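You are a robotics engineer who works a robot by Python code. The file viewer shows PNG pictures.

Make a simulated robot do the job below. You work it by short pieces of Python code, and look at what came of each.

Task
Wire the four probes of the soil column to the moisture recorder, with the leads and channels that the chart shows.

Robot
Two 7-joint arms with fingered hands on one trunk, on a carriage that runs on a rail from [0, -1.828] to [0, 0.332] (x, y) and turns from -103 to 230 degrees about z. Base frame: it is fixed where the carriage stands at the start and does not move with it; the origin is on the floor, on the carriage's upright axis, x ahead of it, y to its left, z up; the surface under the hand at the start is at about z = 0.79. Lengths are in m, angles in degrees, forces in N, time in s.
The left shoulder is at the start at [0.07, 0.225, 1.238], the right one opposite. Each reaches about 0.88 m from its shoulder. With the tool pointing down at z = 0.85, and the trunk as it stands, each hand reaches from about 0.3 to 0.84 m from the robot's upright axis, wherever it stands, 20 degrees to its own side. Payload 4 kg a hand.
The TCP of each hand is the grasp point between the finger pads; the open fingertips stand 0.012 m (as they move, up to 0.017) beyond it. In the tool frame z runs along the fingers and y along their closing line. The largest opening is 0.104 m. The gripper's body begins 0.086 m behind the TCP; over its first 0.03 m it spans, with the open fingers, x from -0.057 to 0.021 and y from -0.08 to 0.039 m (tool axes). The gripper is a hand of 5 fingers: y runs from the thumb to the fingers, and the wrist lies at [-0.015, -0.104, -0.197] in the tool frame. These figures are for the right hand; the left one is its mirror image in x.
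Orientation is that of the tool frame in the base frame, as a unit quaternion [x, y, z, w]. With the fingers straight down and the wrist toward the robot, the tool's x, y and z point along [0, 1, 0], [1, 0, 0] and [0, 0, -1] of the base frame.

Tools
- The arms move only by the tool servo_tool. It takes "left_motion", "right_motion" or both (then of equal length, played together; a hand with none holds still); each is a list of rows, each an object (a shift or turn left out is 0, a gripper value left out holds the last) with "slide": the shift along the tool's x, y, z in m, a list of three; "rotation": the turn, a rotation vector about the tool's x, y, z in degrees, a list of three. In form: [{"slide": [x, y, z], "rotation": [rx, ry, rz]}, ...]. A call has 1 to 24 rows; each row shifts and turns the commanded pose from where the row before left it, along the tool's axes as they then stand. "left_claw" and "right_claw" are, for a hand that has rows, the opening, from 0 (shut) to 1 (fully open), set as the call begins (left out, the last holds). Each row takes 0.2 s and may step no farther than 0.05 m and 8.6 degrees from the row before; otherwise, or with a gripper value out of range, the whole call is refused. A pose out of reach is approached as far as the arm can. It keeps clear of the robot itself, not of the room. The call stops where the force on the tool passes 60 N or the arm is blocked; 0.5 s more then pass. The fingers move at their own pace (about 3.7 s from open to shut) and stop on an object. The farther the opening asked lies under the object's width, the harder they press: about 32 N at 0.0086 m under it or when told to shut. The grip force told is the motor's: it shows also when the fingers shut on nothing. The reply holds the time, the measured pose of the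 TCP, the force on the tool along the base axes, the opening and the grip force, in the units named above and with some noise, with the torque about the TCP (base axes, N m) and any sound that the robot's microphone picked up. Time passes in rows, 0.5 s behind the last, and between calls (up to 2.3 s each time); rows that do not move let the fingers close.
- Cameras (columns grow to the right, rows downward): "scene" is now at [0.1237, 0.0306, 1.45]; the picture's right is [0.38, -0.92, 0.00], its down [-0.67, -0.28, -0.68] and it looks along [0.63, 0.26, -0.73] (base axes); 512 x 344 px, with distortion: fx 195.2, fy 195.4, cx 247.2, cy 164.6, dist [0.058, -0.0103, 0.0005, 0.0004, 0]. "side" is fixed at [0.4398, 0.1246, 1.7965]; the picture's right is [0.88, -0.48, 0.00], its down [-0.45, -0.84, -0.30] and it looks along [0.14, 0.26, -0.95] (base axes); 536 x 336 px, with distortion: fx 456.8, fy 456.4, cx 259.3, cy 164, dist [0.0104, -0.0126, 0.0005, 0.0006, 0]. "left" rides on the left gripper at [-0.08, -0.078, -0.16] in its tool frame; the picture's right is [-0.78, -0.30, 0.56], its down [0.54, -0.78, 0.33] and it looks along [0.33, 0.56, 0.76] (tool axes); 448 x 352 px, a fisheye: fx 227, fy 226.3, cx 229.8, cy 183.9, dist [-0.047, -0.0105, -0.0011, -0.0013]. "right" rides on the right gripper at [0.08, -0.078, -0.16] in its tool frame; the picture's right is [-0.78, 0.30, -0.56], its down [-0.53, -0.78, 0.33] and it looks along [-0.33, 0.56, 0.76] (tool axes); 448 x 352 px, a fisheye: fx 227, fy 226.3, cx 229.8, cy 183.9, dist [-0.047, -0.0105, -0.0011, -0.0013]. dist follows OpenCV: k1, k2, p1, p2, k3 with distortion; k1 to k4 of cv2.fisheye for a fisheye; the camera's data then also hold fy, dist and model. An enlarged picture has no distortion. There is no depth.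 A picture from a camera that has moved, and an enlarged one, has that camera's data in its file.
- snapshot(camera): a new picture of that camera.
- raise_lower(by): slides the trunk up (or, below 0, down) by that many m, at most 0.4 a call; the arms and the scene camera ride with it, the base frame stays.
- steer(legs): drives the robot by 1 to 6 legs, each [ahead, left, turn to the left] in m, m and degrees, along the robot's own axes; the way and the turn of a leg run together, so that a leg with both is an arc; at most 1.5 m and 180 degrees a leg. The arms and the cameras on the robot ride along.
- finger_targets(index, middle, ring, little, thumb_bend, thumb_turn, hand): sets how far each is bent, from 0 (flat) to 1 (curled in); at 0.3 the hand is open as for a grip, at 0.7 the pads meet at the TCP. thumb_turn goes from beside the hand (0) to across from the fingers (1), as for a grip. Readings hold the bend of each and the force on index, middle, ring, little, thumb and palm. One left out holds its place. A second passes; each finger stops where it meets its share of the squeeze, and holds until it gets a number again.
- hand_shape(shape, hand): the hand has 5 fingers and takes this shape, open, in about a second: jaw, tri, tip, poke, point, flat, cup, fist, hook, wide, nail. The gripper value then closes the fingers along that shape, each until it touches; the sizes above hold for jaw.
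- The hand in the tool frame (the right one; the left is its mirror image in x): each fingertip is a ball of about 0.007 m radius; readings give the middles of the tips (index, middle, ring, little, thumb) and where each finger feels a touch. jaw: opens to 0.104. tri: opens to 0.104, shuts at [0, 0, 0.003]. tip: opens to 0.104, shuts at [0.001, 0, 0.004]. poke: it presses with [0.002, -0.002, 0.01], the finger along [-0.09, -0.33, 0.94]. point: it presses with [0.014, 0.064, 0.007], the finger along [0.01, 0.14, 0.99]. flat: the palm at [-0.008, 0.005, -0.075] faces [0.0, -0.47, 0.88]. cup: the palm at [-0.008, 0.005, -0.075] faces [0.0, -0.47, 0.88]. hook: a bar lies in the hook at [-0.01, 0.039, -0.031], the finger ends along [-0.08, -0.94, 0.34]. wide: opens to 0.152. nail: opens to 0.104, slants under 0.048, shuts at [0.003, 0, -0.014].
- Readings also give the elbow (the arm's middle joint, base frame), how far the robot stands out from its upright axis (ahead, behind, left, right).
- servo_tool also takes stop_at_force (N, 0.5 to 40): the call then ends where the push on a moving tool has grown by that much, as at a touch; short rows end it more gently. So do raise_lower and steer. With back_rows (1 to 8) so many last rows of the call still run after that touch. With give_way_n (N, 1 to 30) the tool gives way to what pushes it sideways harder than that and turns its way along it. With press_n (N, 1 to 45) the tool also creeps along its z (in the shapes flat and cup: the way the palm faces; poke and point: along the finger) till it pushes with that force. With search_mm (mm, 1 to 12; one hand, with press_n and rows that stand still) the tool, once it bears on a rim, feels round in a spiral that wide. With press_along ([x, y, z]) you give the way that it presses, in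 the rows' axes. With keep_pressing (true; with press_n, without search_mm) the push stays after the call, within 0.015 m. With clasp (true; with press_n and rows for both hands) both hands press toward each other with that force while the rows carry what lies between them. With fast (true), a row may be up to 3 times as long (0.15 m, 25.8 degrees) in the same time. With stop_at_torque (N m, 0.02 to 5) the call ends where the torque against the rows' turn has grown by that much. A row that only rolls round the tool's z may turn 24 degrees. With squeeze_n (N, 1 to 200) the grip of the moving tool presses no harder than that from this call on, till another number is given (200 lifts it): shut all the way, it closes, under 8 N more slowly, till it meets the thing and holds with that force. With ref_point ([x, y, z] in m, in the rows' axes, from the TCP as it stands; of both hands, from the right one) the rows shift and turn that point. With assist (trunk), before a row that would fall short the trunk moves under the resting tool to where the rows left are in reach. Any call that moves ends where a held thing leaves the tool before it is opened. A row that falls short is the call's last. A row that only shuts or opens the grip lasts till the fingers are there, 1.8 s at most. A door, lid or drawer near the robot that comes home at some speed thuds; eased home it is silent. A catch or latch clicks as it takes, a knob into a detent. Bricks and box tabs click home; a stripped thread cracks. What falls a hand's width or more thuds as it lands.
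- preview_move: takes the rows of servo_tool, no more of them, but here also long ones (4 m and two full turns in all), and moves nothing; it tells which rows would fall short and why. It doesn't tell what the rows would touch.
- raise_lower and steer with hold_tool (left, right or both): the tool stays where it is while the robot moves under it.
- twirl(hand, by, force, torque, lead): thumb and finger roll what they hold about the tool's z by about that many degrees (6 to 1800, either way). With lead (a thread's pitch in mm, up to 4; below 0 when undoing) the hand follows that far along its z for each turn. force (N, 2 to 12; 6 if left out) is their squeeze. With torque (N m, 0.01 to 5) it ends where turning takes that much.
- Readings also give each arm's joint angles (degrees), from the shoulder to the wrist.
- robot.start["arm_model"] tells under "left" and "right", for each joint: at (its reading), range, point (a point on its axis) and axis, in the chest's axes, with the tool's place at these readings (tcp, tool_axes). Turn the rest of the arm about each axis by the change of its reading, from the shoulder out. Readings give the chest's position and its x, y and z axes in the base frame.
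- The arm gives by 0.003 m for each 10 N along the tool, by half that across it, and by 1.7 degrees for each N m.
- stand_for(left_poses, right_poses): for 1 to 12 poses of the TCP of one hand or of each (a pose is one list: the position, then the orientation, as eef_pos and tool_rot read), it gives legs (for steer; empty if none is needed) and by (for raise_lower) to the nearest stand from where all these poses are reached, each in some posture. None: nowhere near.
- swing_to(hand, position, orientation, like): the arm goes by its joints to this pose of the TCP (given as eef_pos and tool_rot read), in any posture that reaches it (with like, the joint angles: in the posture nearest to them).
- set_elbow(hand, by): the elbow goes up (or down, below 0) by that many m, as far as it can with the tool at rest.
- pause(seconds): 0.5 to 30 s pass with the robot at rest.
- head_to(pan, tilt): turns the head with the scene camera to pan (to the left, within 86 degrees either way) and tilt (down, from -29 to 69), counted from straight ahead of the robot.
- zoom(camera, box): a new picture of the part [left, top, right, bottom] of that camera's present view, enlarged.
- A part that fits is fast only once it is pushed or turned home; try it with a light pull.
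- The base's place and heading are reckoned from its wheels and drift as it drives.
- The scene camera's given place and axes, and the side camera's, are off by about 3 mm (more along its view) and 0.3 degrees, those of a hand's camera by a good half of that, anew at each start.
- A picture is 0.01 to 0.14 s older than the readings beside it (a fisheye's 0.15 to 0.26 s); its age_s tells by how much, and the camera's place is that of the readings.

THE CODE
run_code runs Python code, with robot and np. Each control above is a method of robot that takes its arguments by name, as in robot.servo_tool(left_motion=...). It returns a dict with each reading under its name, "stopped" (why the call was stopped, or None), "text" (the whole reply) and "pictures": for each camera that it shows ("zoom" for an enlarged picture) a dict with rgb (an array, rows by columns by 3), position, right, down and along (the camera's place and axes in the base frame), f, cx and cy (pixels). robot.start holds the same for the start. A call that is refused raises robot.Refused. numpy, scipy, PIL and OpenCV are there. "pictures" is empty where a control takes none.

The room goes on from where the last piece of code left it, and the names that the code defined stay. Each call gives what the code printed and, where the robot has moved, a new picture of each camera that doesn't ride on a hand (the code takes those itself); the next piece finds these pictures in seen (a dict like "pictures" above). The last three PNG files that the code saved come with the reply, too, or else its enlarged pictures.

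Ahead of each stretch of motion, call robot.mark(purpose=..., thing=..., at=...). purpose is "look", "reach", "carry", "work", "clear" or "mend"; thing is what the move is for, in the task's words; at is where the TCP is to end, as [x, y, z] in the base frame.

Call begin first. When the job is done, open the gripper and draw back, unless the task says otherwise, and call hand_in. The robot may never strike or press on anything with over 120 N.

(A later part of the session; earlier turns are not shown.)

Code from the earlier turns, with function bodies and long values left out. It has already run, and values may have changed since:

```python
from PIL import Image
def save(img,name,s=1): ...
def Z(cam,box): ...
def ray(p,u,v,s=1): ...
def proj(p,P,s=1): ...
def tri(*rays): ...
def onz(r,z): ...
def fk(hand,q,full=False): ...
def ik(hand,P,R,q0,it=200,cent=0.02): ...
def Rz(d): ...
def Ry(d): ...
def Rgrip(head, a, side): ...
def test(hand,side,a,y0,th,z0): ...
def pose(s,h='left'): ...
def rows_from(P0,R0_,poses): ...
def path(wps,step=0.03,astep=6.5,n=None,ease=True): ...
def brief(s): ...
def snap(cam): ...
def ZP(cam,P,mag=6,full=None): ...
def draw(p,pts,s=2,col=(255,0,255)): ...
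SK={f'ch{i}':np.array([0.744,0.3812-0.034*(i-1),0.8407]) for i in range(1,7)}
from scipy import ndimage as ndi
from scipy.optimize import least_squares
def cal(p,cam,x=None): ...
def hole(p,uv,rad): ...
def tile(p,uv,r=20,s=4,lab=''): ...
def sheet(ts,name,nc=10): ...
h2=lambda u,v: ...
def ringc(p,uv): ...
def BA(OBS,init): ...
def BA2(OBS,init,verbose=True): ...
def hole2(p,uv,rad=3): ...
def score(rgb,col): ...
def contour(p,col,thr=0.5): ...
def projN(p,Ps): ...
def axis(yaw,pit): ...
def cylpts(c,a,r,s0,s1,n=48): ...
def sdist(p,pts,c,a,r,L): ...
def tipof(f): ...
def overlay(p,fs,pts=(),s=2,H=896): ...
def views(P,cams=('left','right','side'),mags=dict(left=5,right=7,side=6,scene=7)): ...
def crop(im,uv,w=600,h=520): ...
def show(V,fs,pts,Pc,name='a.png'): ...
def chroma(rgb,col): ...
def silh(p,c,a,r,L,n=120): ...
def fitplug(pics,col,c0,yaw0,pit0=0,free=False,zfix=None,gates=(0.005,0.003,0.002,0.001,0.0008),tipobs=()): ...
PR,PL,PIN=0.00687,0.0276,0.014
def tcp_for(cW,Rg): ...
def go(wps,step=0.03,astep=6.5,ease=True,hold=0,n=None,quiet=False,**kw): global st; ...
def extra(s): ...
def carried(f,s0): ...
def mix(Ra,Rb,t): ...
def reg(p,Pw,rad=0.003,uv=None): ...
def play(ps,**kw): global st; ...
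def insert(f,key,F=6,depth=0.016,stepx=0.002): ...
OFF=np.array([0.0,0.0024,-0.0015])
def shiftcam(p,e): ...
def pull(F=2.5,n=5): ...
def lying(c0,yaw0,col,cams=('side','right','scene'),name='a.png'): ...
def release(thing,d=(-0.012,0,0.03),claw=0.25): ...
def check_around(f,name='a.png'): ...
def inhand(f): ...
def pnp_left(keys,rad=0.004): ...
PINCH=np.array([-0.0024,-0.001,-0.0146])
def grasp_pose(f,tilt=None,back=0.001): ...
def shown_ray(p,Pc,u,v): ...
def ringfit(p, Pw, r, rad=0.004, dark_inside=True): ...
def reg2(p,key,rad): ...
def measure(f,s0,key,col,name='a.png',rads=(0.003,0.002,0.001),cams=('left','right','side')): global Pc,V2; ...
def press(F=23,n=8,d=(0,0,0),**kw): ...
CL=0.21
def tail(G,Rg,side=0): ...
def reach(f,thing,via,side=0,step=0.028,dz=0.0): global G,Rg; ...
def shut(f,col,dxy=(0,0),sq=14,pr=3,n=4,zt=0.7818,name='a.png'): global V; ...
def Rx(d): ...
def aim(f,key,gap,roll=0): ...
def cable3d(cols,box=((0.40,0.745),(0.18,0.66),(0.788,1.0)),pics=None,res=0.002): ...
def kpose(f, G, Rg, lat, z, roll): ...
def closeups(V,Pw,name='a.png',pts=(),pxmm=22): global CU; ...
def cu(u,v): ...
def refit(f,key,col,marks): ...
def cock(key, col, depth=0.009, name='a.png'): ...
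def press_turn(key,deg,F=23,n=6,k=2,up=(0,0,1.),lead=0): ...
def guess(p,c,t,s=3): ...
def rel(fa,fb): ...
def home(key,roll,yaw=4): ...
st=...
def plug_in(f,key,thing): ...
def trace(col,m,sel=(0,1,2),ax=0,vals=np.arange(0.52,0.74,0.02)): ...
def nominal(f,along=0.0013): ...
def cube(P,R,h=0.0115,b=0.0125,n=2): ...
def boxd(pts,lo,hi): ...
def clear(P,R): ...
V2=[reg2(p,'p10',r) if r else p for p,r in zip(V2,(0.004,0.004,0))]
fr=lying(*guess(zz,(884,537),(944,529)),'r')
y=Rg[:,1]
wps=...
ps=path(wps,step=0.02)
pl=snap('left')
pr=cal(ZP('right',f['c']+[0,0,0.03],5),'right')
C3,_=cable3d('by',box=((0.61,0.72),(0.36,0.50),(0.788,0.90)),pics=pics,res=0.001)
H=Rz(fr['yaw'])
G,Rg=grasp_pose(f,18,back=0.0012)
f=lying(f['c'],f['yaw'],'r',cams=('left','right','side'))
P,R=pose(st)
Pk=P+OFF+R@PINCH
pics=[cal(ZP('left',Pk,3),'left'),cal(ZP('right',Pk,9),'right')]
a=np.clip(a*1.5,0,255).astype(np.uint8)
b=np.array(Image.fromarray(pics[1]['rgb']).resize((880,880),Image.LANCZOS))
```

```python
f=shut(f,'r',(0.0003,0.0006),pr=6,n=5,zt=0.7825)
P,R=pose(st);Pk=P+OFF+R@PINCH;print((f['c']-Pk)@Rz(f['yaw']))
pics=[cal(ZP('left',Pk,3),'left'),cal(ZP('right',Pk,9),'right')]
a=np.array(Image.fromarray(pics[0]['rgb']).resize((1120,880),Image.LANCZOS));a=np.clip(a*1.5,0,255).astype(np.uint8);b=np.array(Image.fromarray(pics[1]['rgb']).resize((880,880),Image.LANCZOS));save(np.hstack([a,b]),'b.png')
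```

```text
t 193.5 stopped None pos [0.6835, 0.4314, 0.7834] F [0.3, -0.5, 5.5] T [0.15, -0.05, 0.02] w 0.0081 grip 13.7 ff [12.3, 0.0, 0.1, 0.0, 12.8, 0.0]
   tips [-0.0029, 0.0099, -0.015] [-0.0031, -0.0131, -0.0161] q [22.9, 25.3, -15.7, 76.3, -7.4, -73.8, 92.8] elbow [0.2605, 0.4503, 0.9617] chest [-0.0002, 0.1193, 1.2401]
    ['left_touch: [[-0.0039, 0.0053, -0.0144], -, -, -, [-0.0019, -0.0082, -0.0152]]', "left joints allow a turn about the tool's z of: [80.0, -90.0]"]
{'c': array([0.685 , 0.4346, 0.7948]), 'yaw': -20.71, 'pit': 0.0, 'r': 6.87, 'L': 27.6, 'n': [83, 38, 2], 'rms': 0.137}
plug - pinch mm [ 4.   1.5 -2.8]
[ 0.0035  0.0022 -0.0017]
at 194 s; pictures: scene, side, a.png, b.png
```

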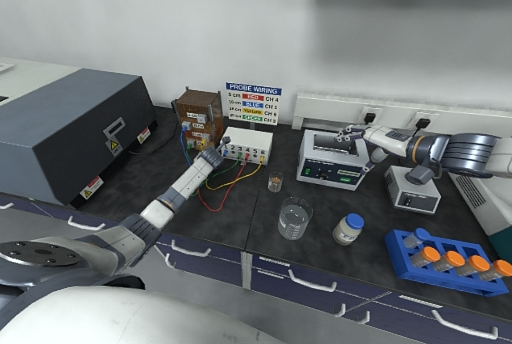

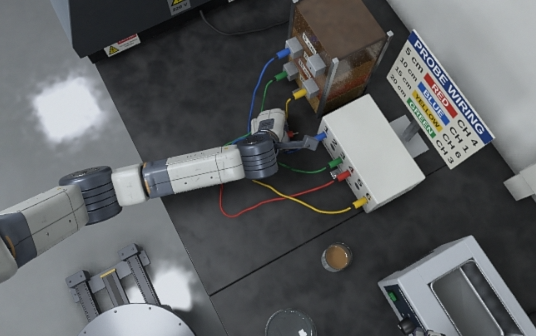

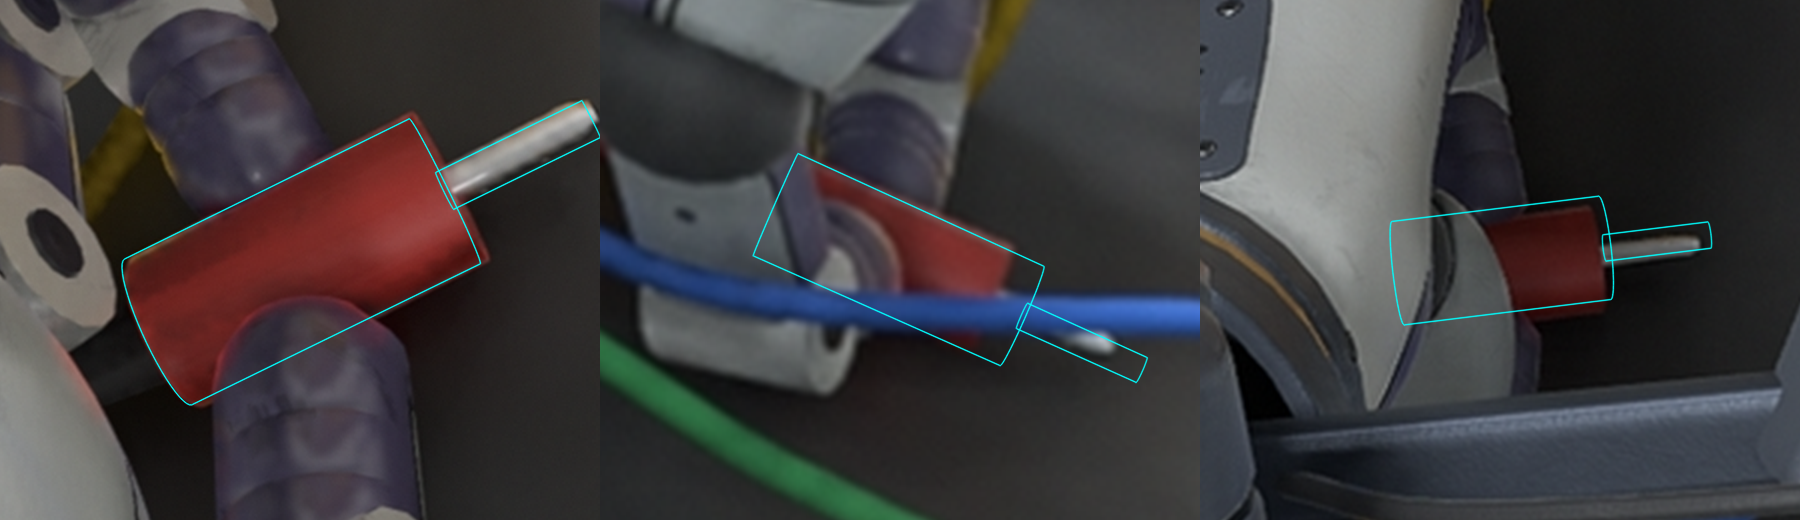

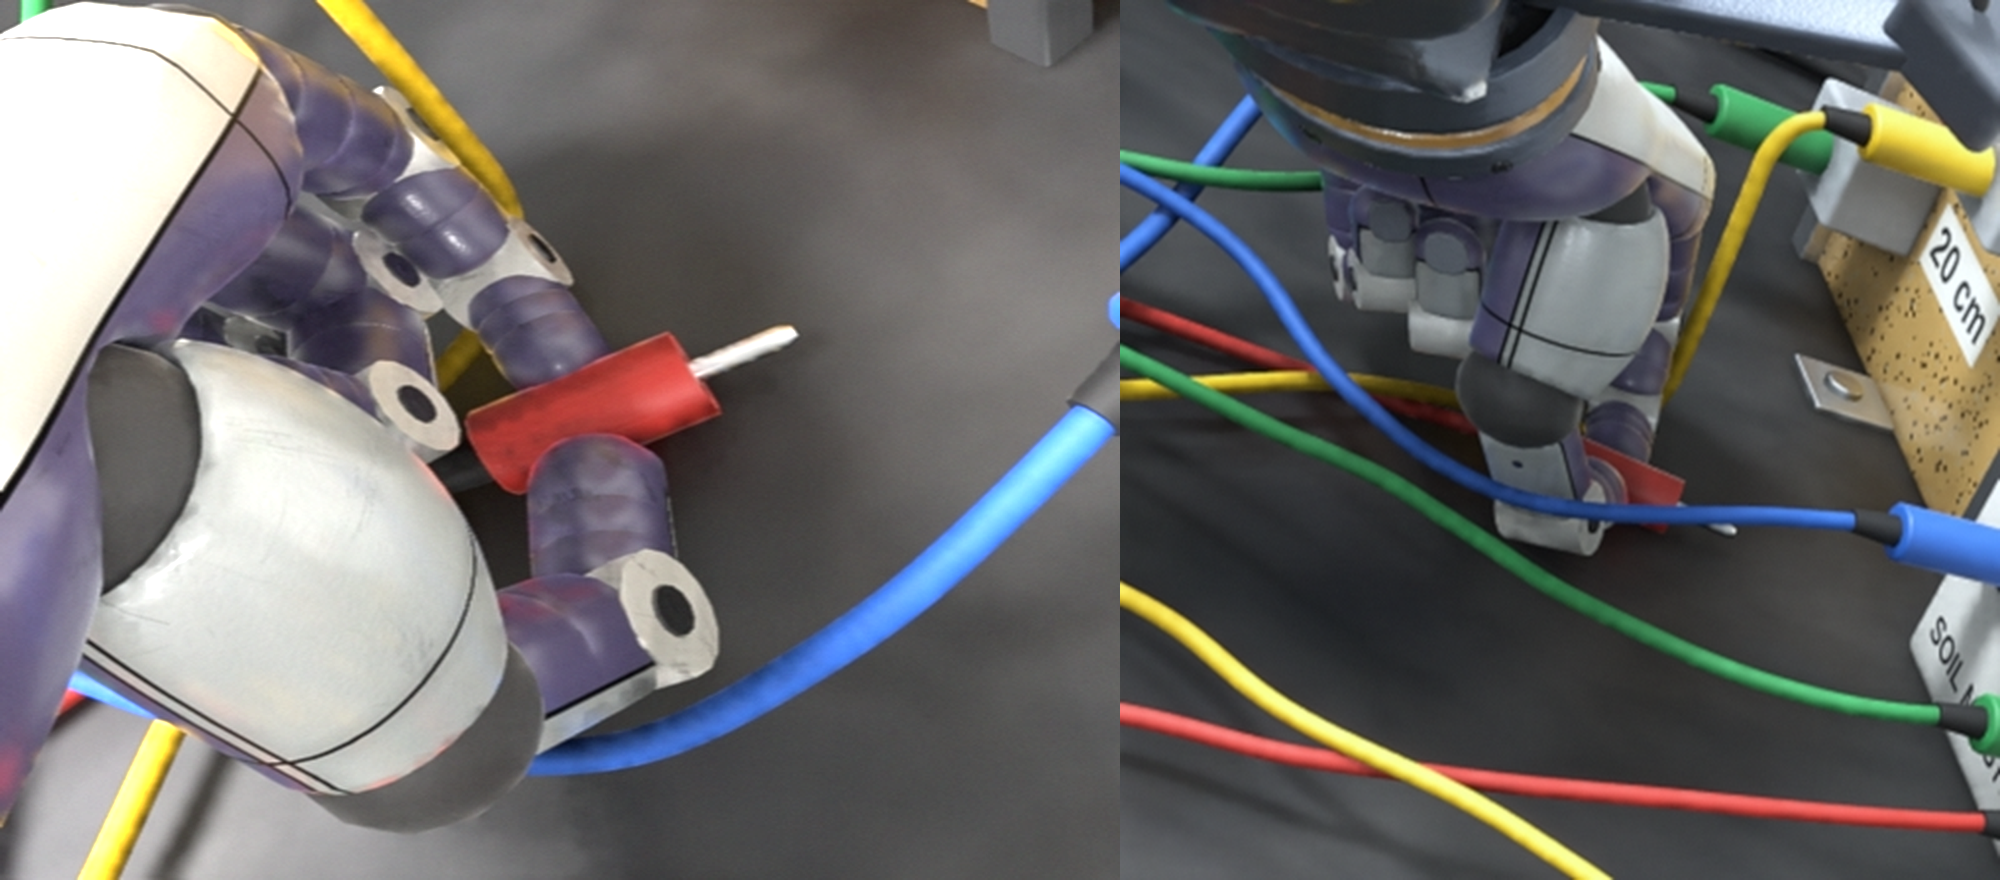

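```python
f=nominal(f,0.002);s0=st;P,R=pose(st)
Pt,Rt=aim(f,'p5',0.007,3);Pt=Pt+[0,-0.001,0.001];print(Pt)
robot.mark(purpose='carry',thing='red plug to the 5 cm probe',at=Pt.tolist())
P1=P+[0,0,0.013]
ps=[(P+[0,0,0.005],R),(P1,R)]+path([(P1,R),(P+[-0.003,-0.008,0.055],R),(P+[-0.001,-0.007,0.115],mix(R,Rt,0.4)),(Pt+[-0.016,-0.006,-0.008],mix(R,Rt,0.95))],step=0.017,ease=False)+[(Pt+[-0.009,0,0],Rt),(Pt+[-0.003,0,0],Rt)]+[(Pt,Rt)]*4
print(len(ps));play(ps)
f=measure(f,s0,'p5','r',rads=(0.004,0.004,0.002),cams=('left','right','scene'))
closeups(V2,SK['p5']-[0.008,0,0],'b.png',pts=[tipof(f),SK['p5']])
```

```text
[0.7124 0.4726 0.9774]
19
t 197.4 stopped None pos [0.7132, 0.4728, 0.9734] F [-0.1, 0.2, 0.9] T [0.04, -0.01, -0.02] w 0.008 grip 13.8 ff [12.6, 0.0, 0.0, 0.0, 12.5, 0.0]
   tips [-0.0034, 0.0097, -0.0137] [-0.0024, -0.0129, -0.0163] q [43.5, 25.0, -9.7, 77.5, -9.5, -104.3, 91.1] elbow [0.3497, 0.4365, 1.0305] chest [-0.0, 0.1203, 1.24]
    ['left_touch: [[-0.0035, 0.0057, -0.014], -, -, -, [-0.0015, -0.0085, -0.0139]]', "left joints allow a turn about the tool's z of: [200.0, -80.0]"]
reg mm [-3.84 -0.59] 0.17
reg mm [-2.19 -2.08] 0.71
reg mm [2.01 0.62] 0.02
{'c': array([0.717 , 0.4738, 0.9871]), 'yaw': 0.3, 'pit': 3.12, 'r': 6.87, 'L': 27.6, 'n': [95, 20, 0], 'rms': 0.123} tip-hole mm [-1.69 -0.89 -0.29]
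at 197 s; pictures: scene, side, a.png, b.png
```

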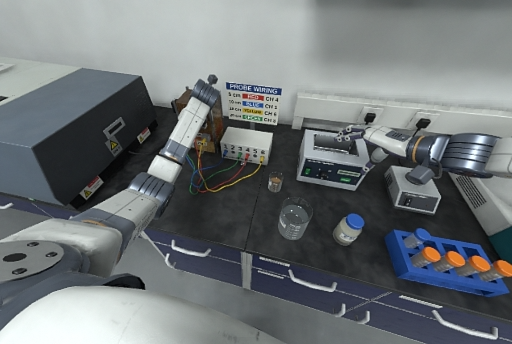

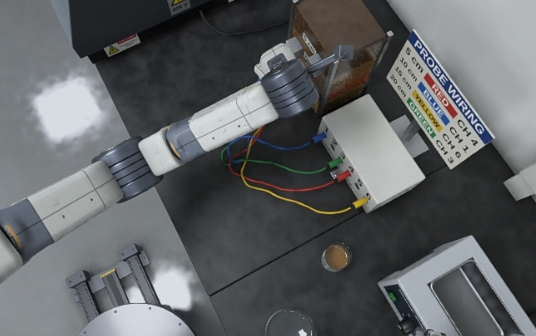

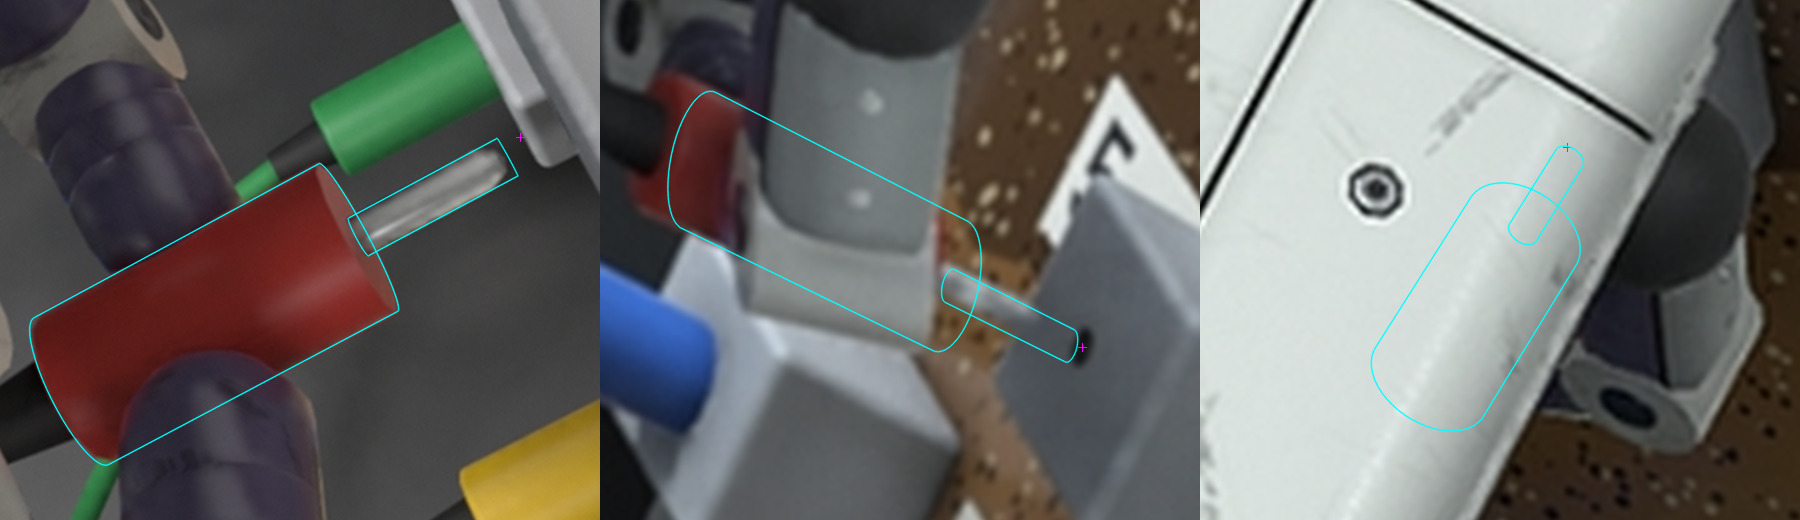

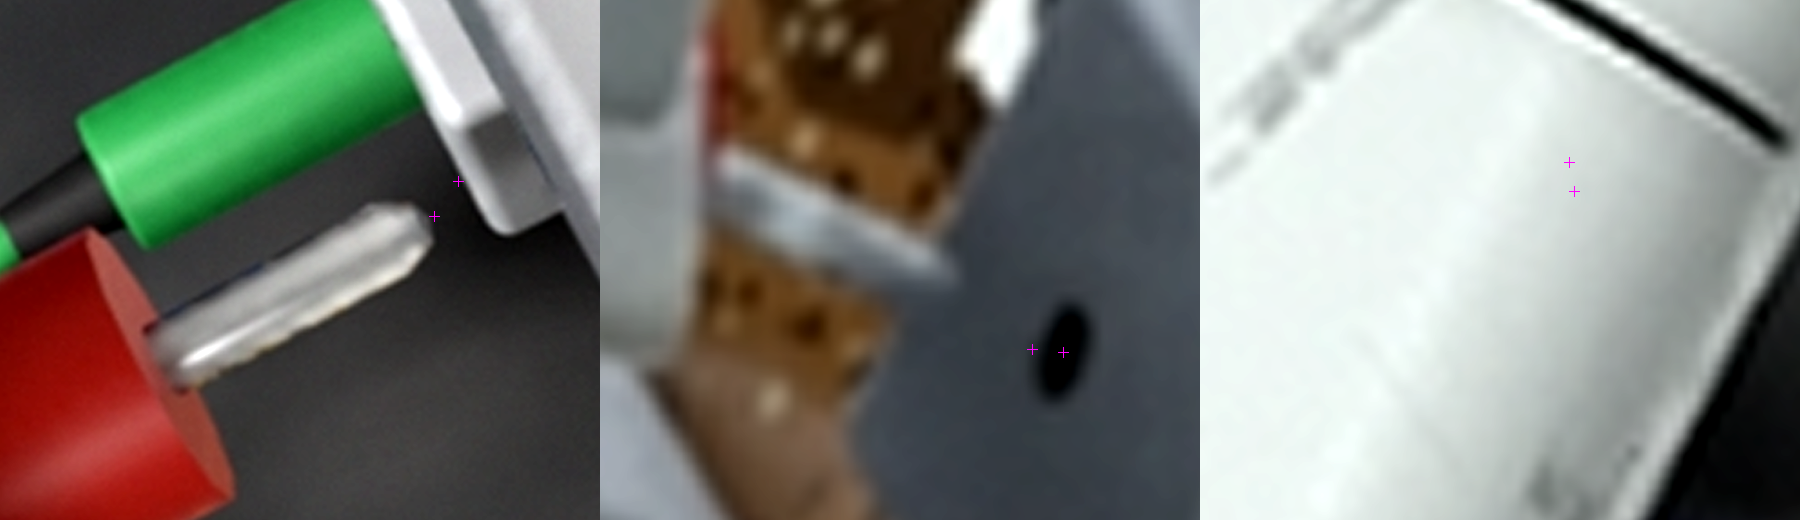

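```python
Pc=SK['p5']-[0.02,0,0]
V=views(Pc,('left','right','side'),mags=dict(left=4,right=7,side=6,scene=7))
V2=[V[0],reg2(V[1],'p5',0.004),V[2]]
box=[SK['p5']+[0,a*0.018,b*0.016] for a in(-1,1) for b in(-1,1)]
ims=[draw(p,box+[SK['p5']],2) for p in V2]
Hh=max(i.shape[0] for i in ims);save(np.hstack([np.pad(i,((0,Hh-i.shape[0]),(0,0),(0,0))) for i in ims[:2]]),'a.png');save(draw(V2[2],box+[SK['p5']],3),'c.png')
closeups(V2,SK['p5']-[0.008,0,0],'b.png',pts=[SK['p5']]);print(V2[0]['position'])
```

```text
reg mm [-2.08 -1.97] 0.7
[0.7396 0.4051 1.1553]
at 197 s; pictures: a.png, c.png, b.png
```

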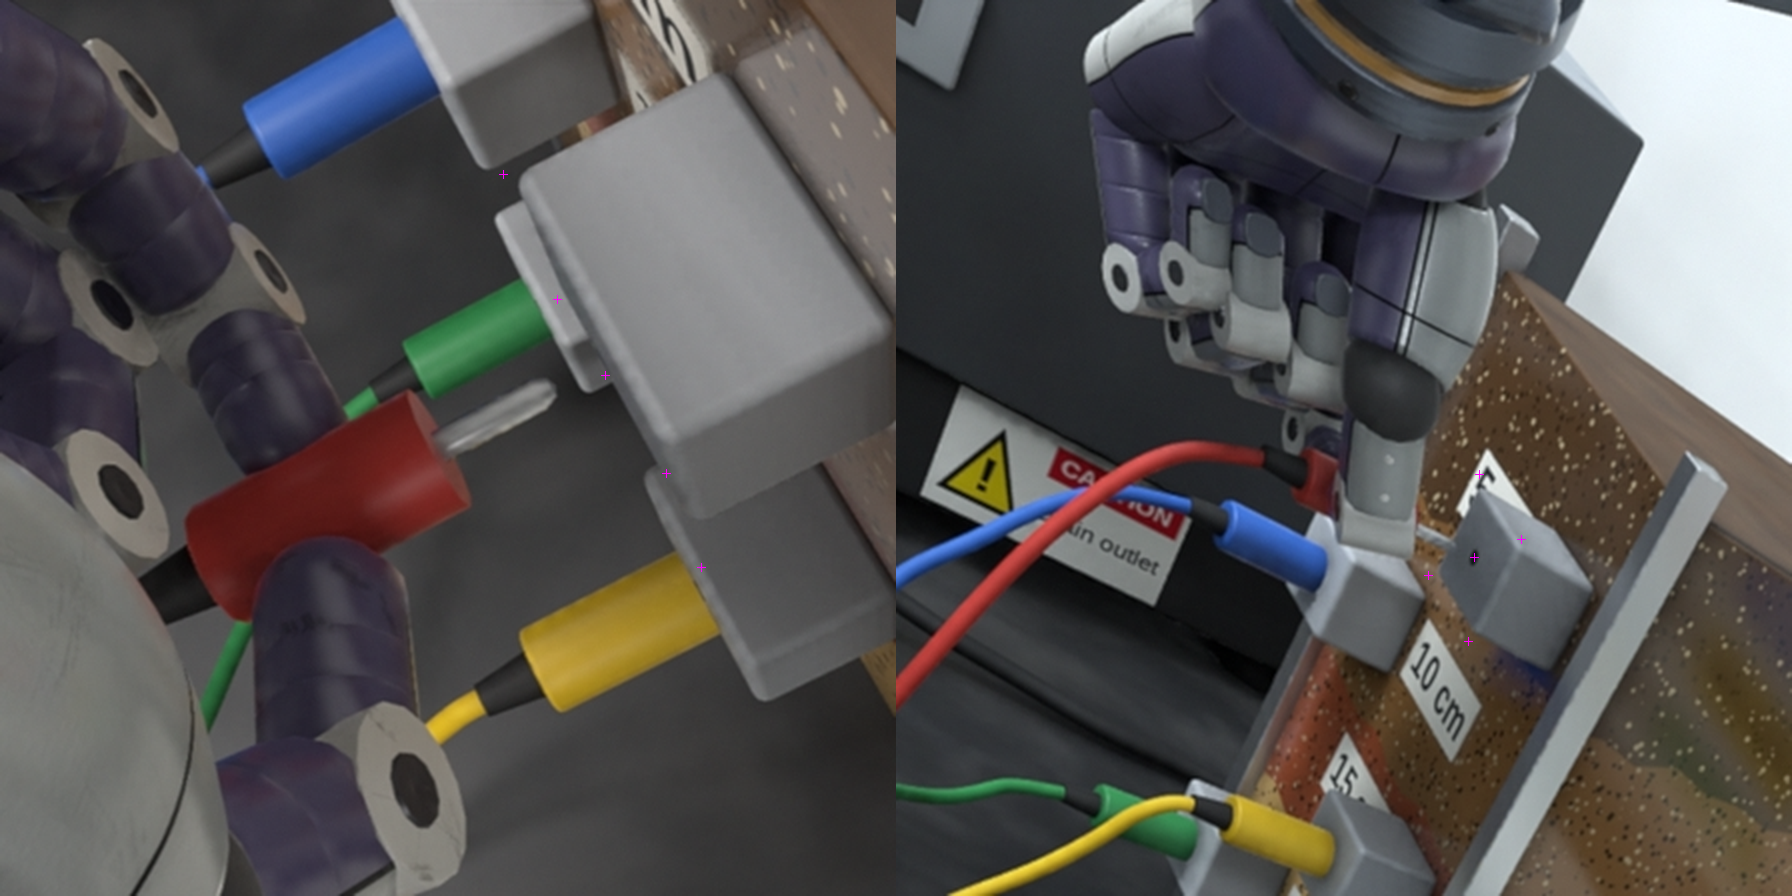

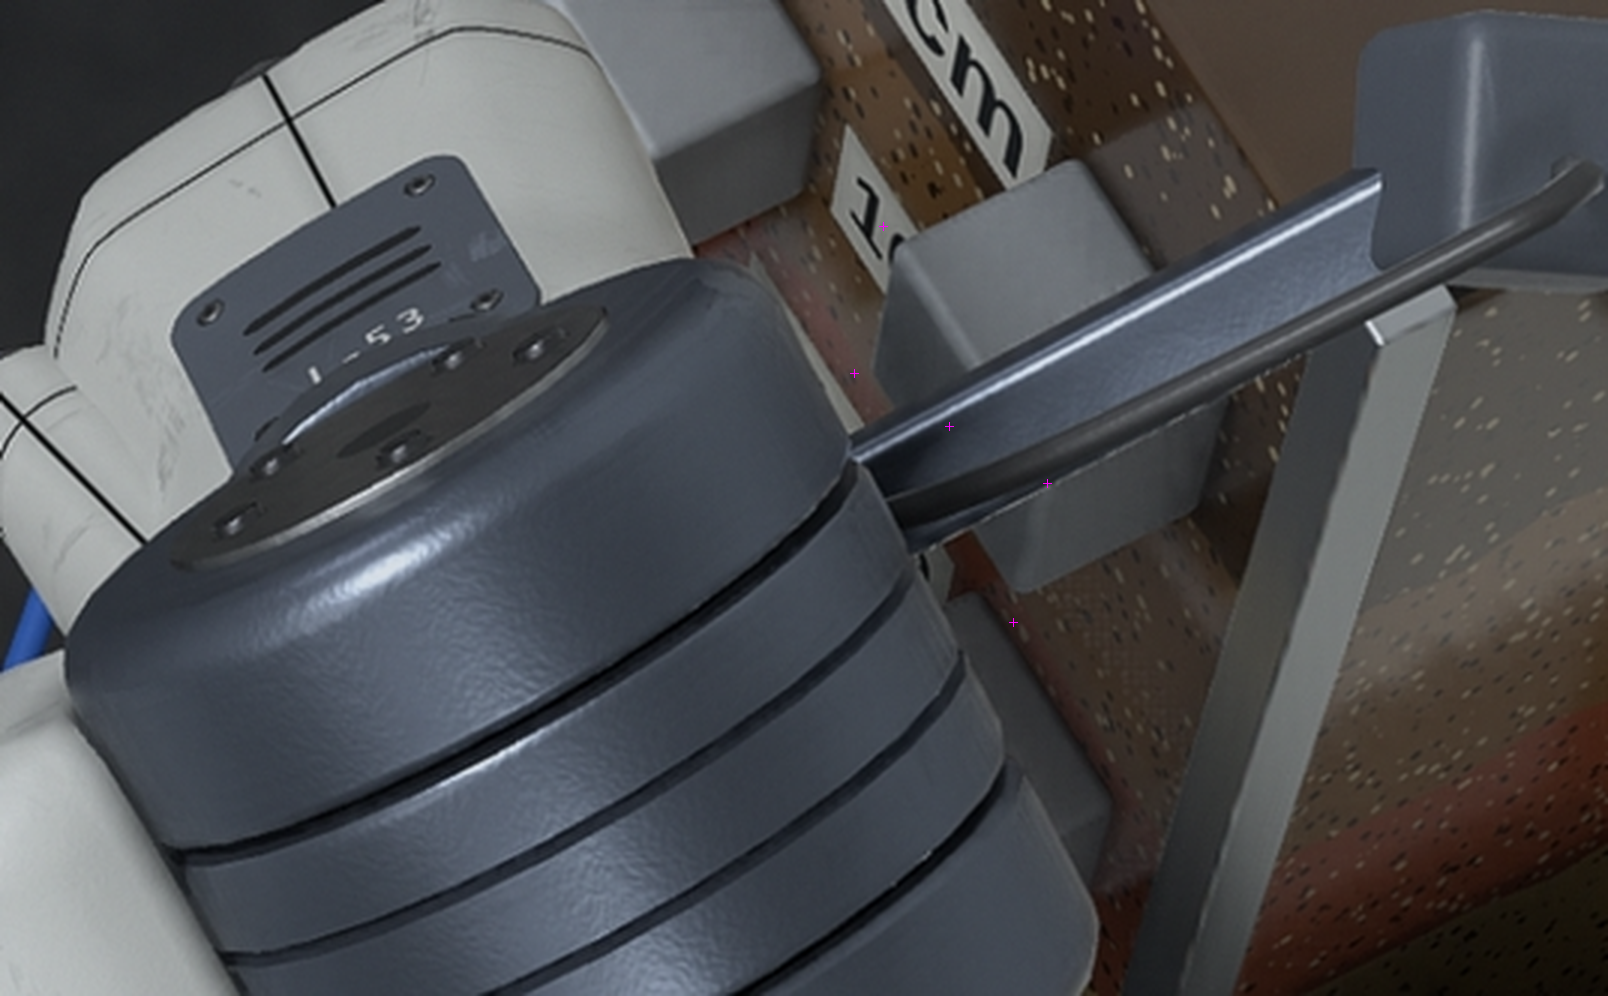

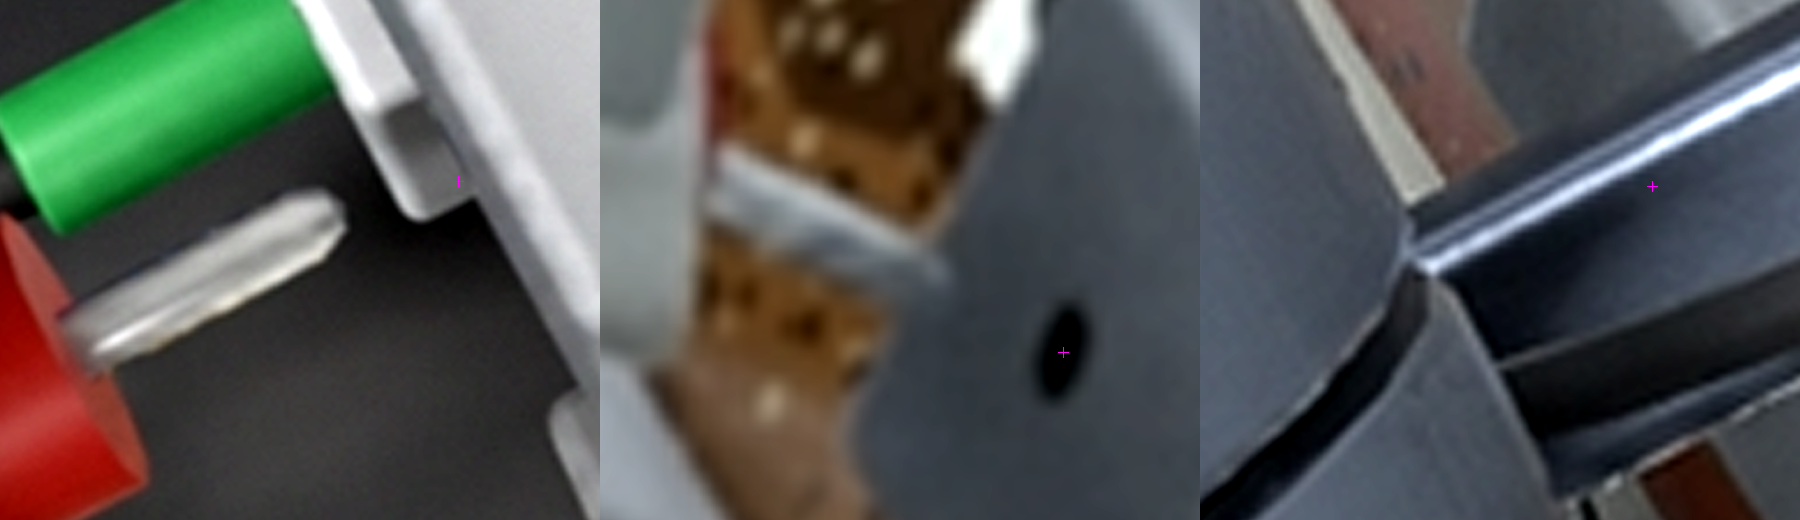

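```python
p=V[0];Gy=ndi.gaussian_filter(p['rgb'].astype(float).mean(2),0.6)
def edgepts(a,b,sign,n=25,w=3):
    a=(np.array(a,float)+0.5)/2-0.5;b=(np.array(b,float)+0.5)/2-0.5;d=(b-a)/np.linalg.norm(b-a);nr=np.array([-d[1],d[0]])
    t=np.arange(-w,w,0.1);o=[]
    for s in np.linspace(0,1,n):
        S=a+s*(b-a)+t[:,None]*nr;pf=ndi.map_coordinates(Gy,[S[:,1],S[:,0]],order=3);g=np.gradient(pf)*sign;o.append(S[g.argmax()])
    return np.array(o)
E=[(edgepts((535,167),(700,83),1),(1,1),0),(edgepts((720,514),(810,467),-1),(-1,-1),0),(edgepts((615,385),(655,458),-1),(0,-1),1)]
def res(x):
    r=[]
    for pts,(a,b),axn in E:
        A=SK['p5']+[x[0]/1e3,x[1]/1e3+a*0.015*x[2],b*0.013*x[2]];B=A+np.eye(3)[axn]*0.01
        u,v=proj(p,A),proj(p,B);d=(v-u)/np.linalg.norm(v-u);r+=list((pts-u)@[-d[1],d[0]])
    return np.array(r)
s=least_squares(res,[0,0,1],loss='soft_l1',f_scale=0.3);print(s.x,np.abs(s.fun).reshape(3,-1).mean(1))
for k,col in (('p15','y'),('p10','b'),('p20','g')):
    g=fitplug([p],col,SK[k]-[PL/2,0,0],0,0,zfix=SK[k][2]);print(k,((g['c']+[PL/2,0,0]-SK[k])*1e3).round(2),g['yaw'])
pL=dict(p,position=p['position']-np.array([s.x[0],s.x[1],0])/1e3)
pR=reg2(cal(ZP('right',Pc,12),'right'),'p5',0.004)
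V2=[pL,pR]
closeups(V2,SK['p5']-[0.008,0,0],'b.png',pts=[SK['p5']])
```

```text
[0.983  2.1852 1.0834] [0.5147 0.1177 0.0895]
p15 [0.29 2.43 0.  ] 0.57
p10 [0.28 2.21 0.  ] 2.29
p20 [0.28 2.78 0.  ] 1.25
reg mm [-2.   -1.93] 0.7
at 197 s; pictures: b.png
```

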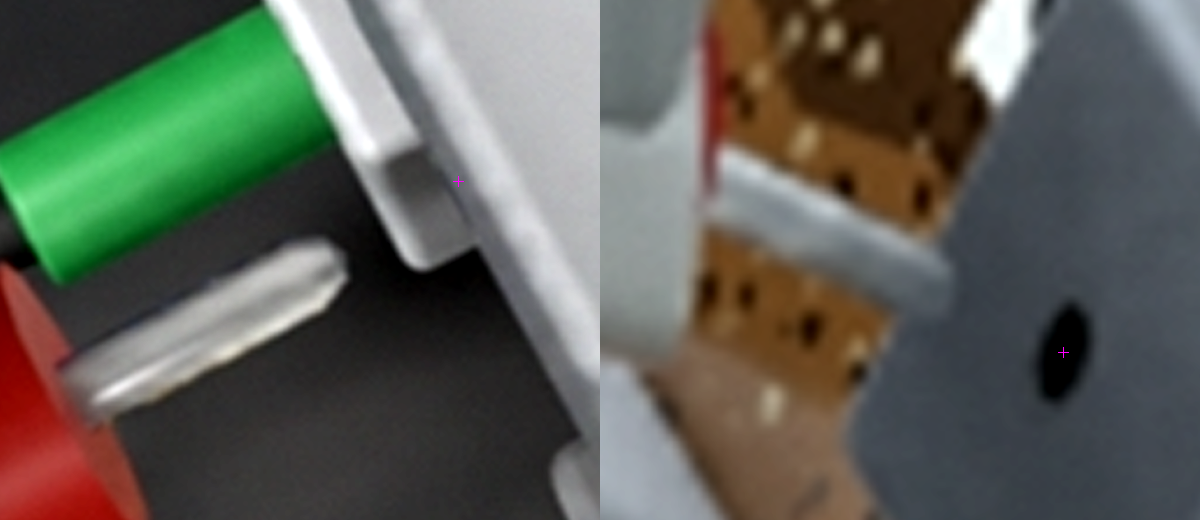

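```python
uvL=cu(346,258)[1];uvR=cu(952,293)[1]
pL=dict(p,position=p['position']-np.array([0.4,2.2,0])/1e3);V2=[pL,pR]
tb=[(pL,uvL),(pR,uvR)];T,e=tri(*[ray(q,*uv) for q,uv in tb]);print((T-SK['p5'])*1e3,e)
f=fitplug(V2,'r',T-[0.0275,0,0.0005],0,1,gates=(0.003,0.002,0.001,0.0008),tipobs=tb);print(f,((tipof(f)-SK['p5'])*1e3).round(2));inhand(f)
show(V2,[f],[SK['p5']],Pc,'a.png')
closeups(V2,SK['p5']-[0.008,0,0],'b.png',pts=[SK['p5']]+[tipof(f)-axis(f['yaw'],f['pit'])*d for d in (0,0.004,0.008,0.012)])
P,R=pose(st);Pe,Re=aim(f,'p5',-0.02)
print(robot.preview_move(left_motion=rows_from(P,R,[(Pe,Rz(5)@Re)]))['text'][:100])
```

```text
[-5.6486 -0.9073  0.1105] [np.float64(0.15), np.float64(0.15)]
{'c': array([0.7131, 0.4743, 0.9868]), 'yaw': -0.53, 'pit': 4.4, 'r': 6.87, 'L': 27.6, 'n': [94, 33], 'rms': 0.117} [-5.62 -0.85  0.09]
plug - pinch mm [ 1.5 -0.2 -0.3]
every row is in reach
left fingertips at the last pose, as now bent (base frame): [[0.738, 0.485, 0.
at 197 s; pictures: scene, side, a.png, b.png
```

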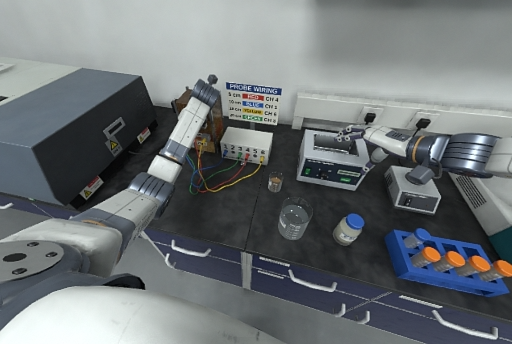

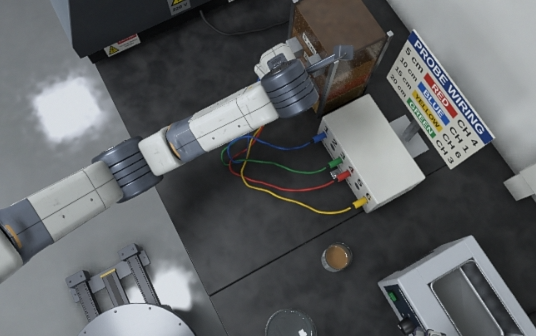

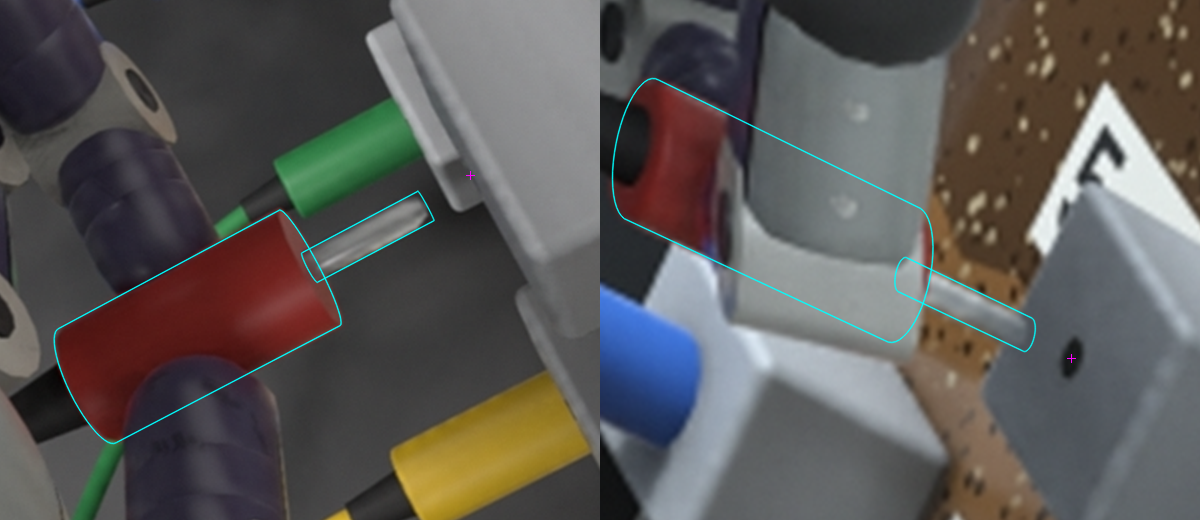

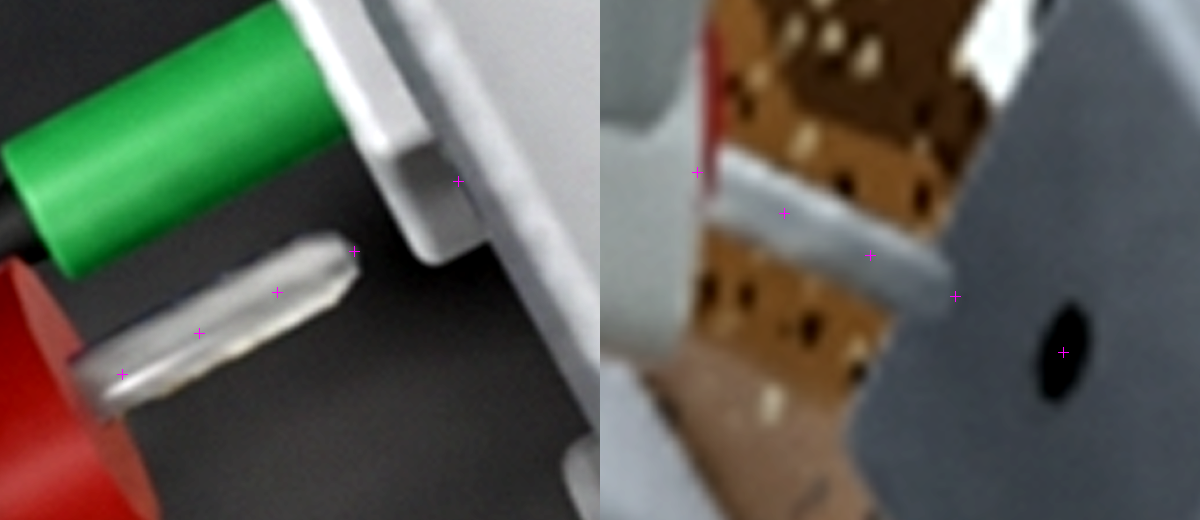

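```python
ok=plug_in(f,'p5','red plug into the 5 cm probe');print(ok)
if ok: pull(3,6)
V=views(SK['p5']-[0.015,0,0]);show(V,[],[SK['p5']],SK['p5']-[0.015,0,0],'a.png')
```

```text
t 198.8 stopped None pos [0.7227, 0.4744, 0.976] F [-1.5, -1.0, -0.5] T [-0.02, -0.08, 0.0] w 0.008 grip 13.8 ff [12.8, 0.0, 0.0, 0.1, 12.9, 0.1]
   tips [-0.0034, 0.0097, -0.0137] [-0.0024, -0.0129, -0.0163] q [48.2, 24.0, -11.0, 70.3, -9.9, -105.2, 89.1] elbow [0.3672, 0.4249, 1.0456] chest [-0.0002, 0.1211, 1.2403]
    ['left_touch: [[-0.0039, 0.0056, -0.0143], -, -, -, [-0.0011, -0.008, -0.014]]', "left joints allow a turn about the tool's z of: [180.0, -60.0]"]
depth mm 3.8753546619417767
t 199.9 stopped None pos [0.7228, 0.4749, 0.976] F [-2.6, 0.4, -1.1] T [0.01, -0.07, 0.04] w 0.0055 grip 32.3 ff [28.9, 0.0, 0.0, 0.0, 27.1, 0.0]
   tips [-0.0025, 0.0084, -0.013] [-0.0001, -0.0122, -0.0152] q [48.8, 23.9, -11.1, 69.6, -9.9, -105.3, 89.0] elbow [0.3681, 0.4233, 1.0495] chest [-0.0003, 0.1213, 1.2403]
    ['left_touch: [[-0.0028, 0.0069, -0.0125], -, -, -, [-0.0002, -0.0083, -0.0138]]', "left joints allow a turn about the tool's z of: [180.0, -50.0]"]
depth mm 3.9753546619417657
t 202.2 stopped None pos [0.7344, 0.4726, 0.9768] F [-18.2, 0.0, -1.2] T [0.02, -0.26, 0.06] w 0.0054 grip 32.5 ff [29.6, 0.0, 0.0, 0.0, 29.3, 0.0]
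   tips [-0.0044, 0.0094, -0.0126] [0.0009, -0.012, -0.0153] q [52.4, 21.9, -11.7, 62.6, -12.3, -104.3, 92.7] elbow [0.3845, 0.4131, 1.0609] chest [-0.0029, 0.1204, 1.2407]
    ['left_touch: [[-0.0028, 0.0063, -0.0129], -, -, -, [-0.0006, -0.0073, -0.0139]]', "left joints allow a turn about the tool's z of: [180.0, -40.0]", 'heard: snap']
   moved mm [11.6 -2.3  0.8]
depth mm 15.57535466194182
True
t 203.6 stopped None pos [0.7319, 0.471, 0.9772] F [6.1, 0.0, -0.5] T [0.0, 0.09, 0.03] w 0.0051 grip 31.5 ff [30.8, 0.1, 0.1, 0.0, 29.2, 0.0]
   tips [-0.0044, 0.0094, -0.0126] [-0.0011, -0.0125, -0.0157] q [51.2, 22.3, -11.2, 65.3, -12.1, -105.5, 92.3] elbow [0.3791, 0.4146, 1.0562] chest [0.0011, 0.1198, 1.2395]
    ['left_touch: [[-0.0032, 0.0072, -0.0132], -, -, -, [-0.0023, -0.0081, -0.0142]]', "left joints allow a turn about the tool's z of: [180.0, -50.0]"]
   moved mm [-2.5 -1.6  0.4]
at 204 s; pictures: scene, side, a.png
```

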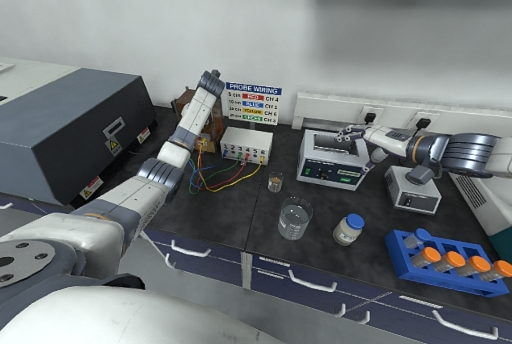

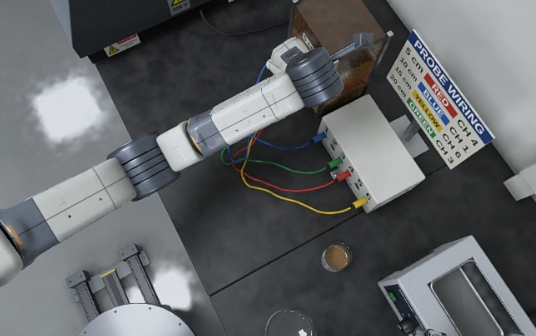

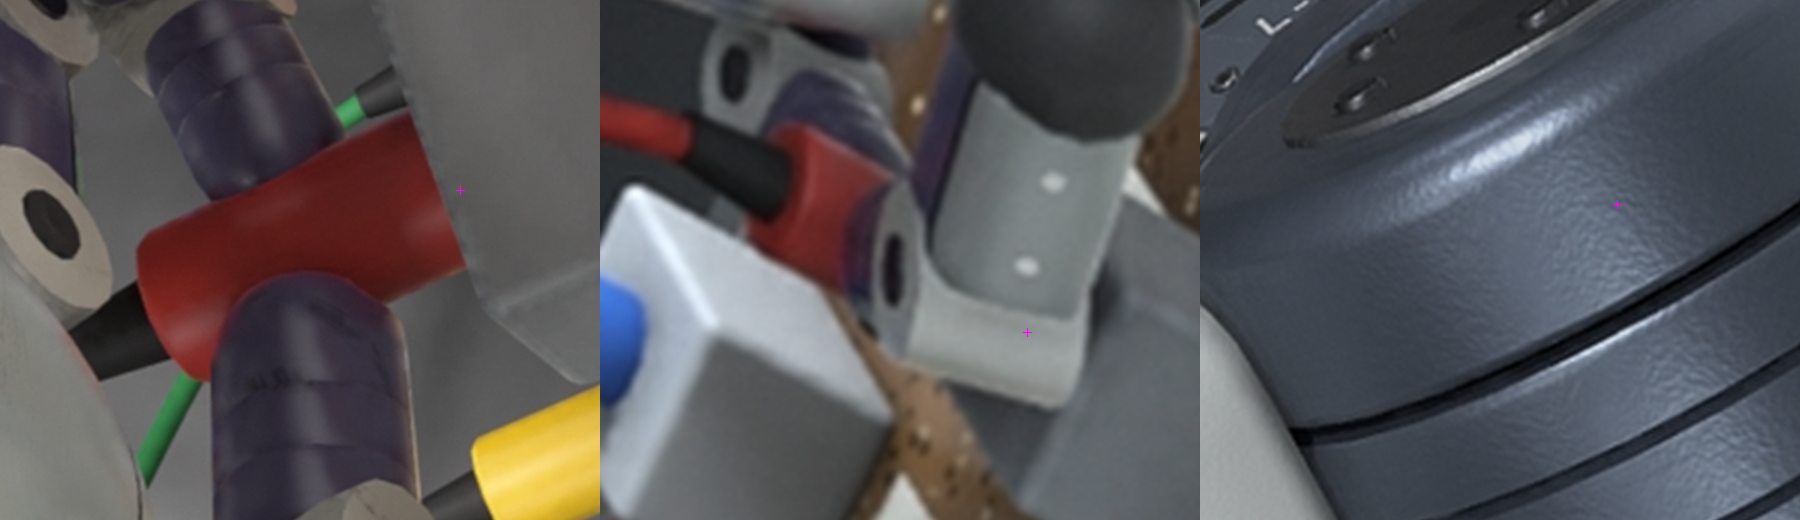

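```python
P,R=pose(st);d=np.array([-0.016,0.002,0.03])
Pe=np.array([0.55,0.56,1.05]);Re=Rx(-15)@Rgrip(5,25,-1)
ps=[(P,R),(P,R),(P+d*0.08,R),(P+d*0.3,R),(P+d*0.62,R),(P+d,R)]+path([(P+d,R),(P+[-0.06,0.02,0.055],mix(R,Re,0.4)),(Pe,Re)],step=0.025,ease=True)
print(len(ps));print(robot.preview_move(left_motion=rows_from(P,R,ps))['text'])
```

```text
16
every row is in reach
left fingertips at the last pose, as now bent (base frame): [[0.546, 0.573, 1.061], [0.517, 0.568, 1.099], [0.499, 0.565, 1.1], [0.486, 0.562, 1.1], [0.545, 0.553, 1.068]]
at 204 s; pictures: scene, side
```

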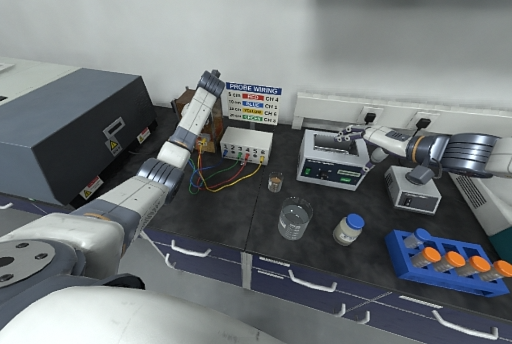

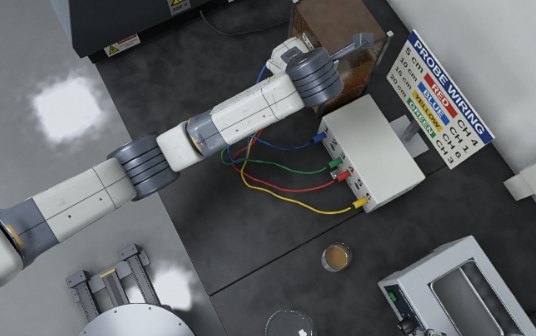

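```python
robot.mark(purpose='clear',thing='red plug in the 5 cm probe',at=Pe.tolist())
play(ps,left_claw=0.9)
save(Z('scene',[165,75,300,215])['rgb'],'a.png',3)
save(Z('side',[215,25,395,230])['rgb'],'b.png',3)
save(Z('right',[60,75,190,185])['rgb'],'c.png',3)
print(list(SK))
for k,col in (('p5','r'),('p10','b'),('p15','y'),('p20','g'))+tuple((kk,c) for n,c in (('4','r'),('1','b'),('6','y'),('3','g')) for kk in SK if kk[0]=='c' and kk[-1]==n):
    c0=SK[k]-[PL/2,0,0];g=fitplug(views(c0,('side','scene')),col,c0,0,0,zfix=c0[2]);print(k,col,((g['c']-c0)*1e3).round(2),g['yaw'],g['n'])
```

```text
t 209.2 stopped None pos [0.5484, 0.5612, 1.0495] F [0.0, -0.7, 0.3] T [0.01, -0.02, 0.0] w 0.0958 grip 0.1 ff [0.0, 0.1, 0.1, 0.1, 0.0, 0.0]
   tips [-0.0004, 0.0525, 0.0044] [0.0001, -0.0551, 0.003] q [39.2, 6.8, 36.6, 113.9, -34.8, -115.0, 52.0] elbow [0.3326, 0.3486, 0.9869] chest [-0.0001, 0.1208, 1.24]
    ["left joints allow a turn about the tool's z of: [280.0, -160.0]"]
['ch1', 'ch2', 'ch3', 'ch4', 'ch5', 'ch6', 'p5', 'p15', 'p10', 'p20']
p5 r [ 0.06 -0.37 -0.  ] 1.1 [94, 107]
p10 b [ 0.05 -0.47  0.  ] 1.69 [109, 108]
p15 y [-0.21 -0.18 -0.  ] 0.73 [109, 106]
p20 g [-0.06 -0.22 -0.  ] 0.92 [108, 104]
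ch4 r [ 0.04 -0.05 -0.  ] 0.41 [109, 107]
ch1 b [-0.08 -0.15 -0.  ] 0.54 [109, 108]
ch6 y [-0.15  0.05  0.  ] 0.12 [109, 107]
ch3 g [ 0.11  0.13 -0.  ] -0.11 [108, 105]
at 209 s; pictures: scene, side, a.png, b.png, c.png
```

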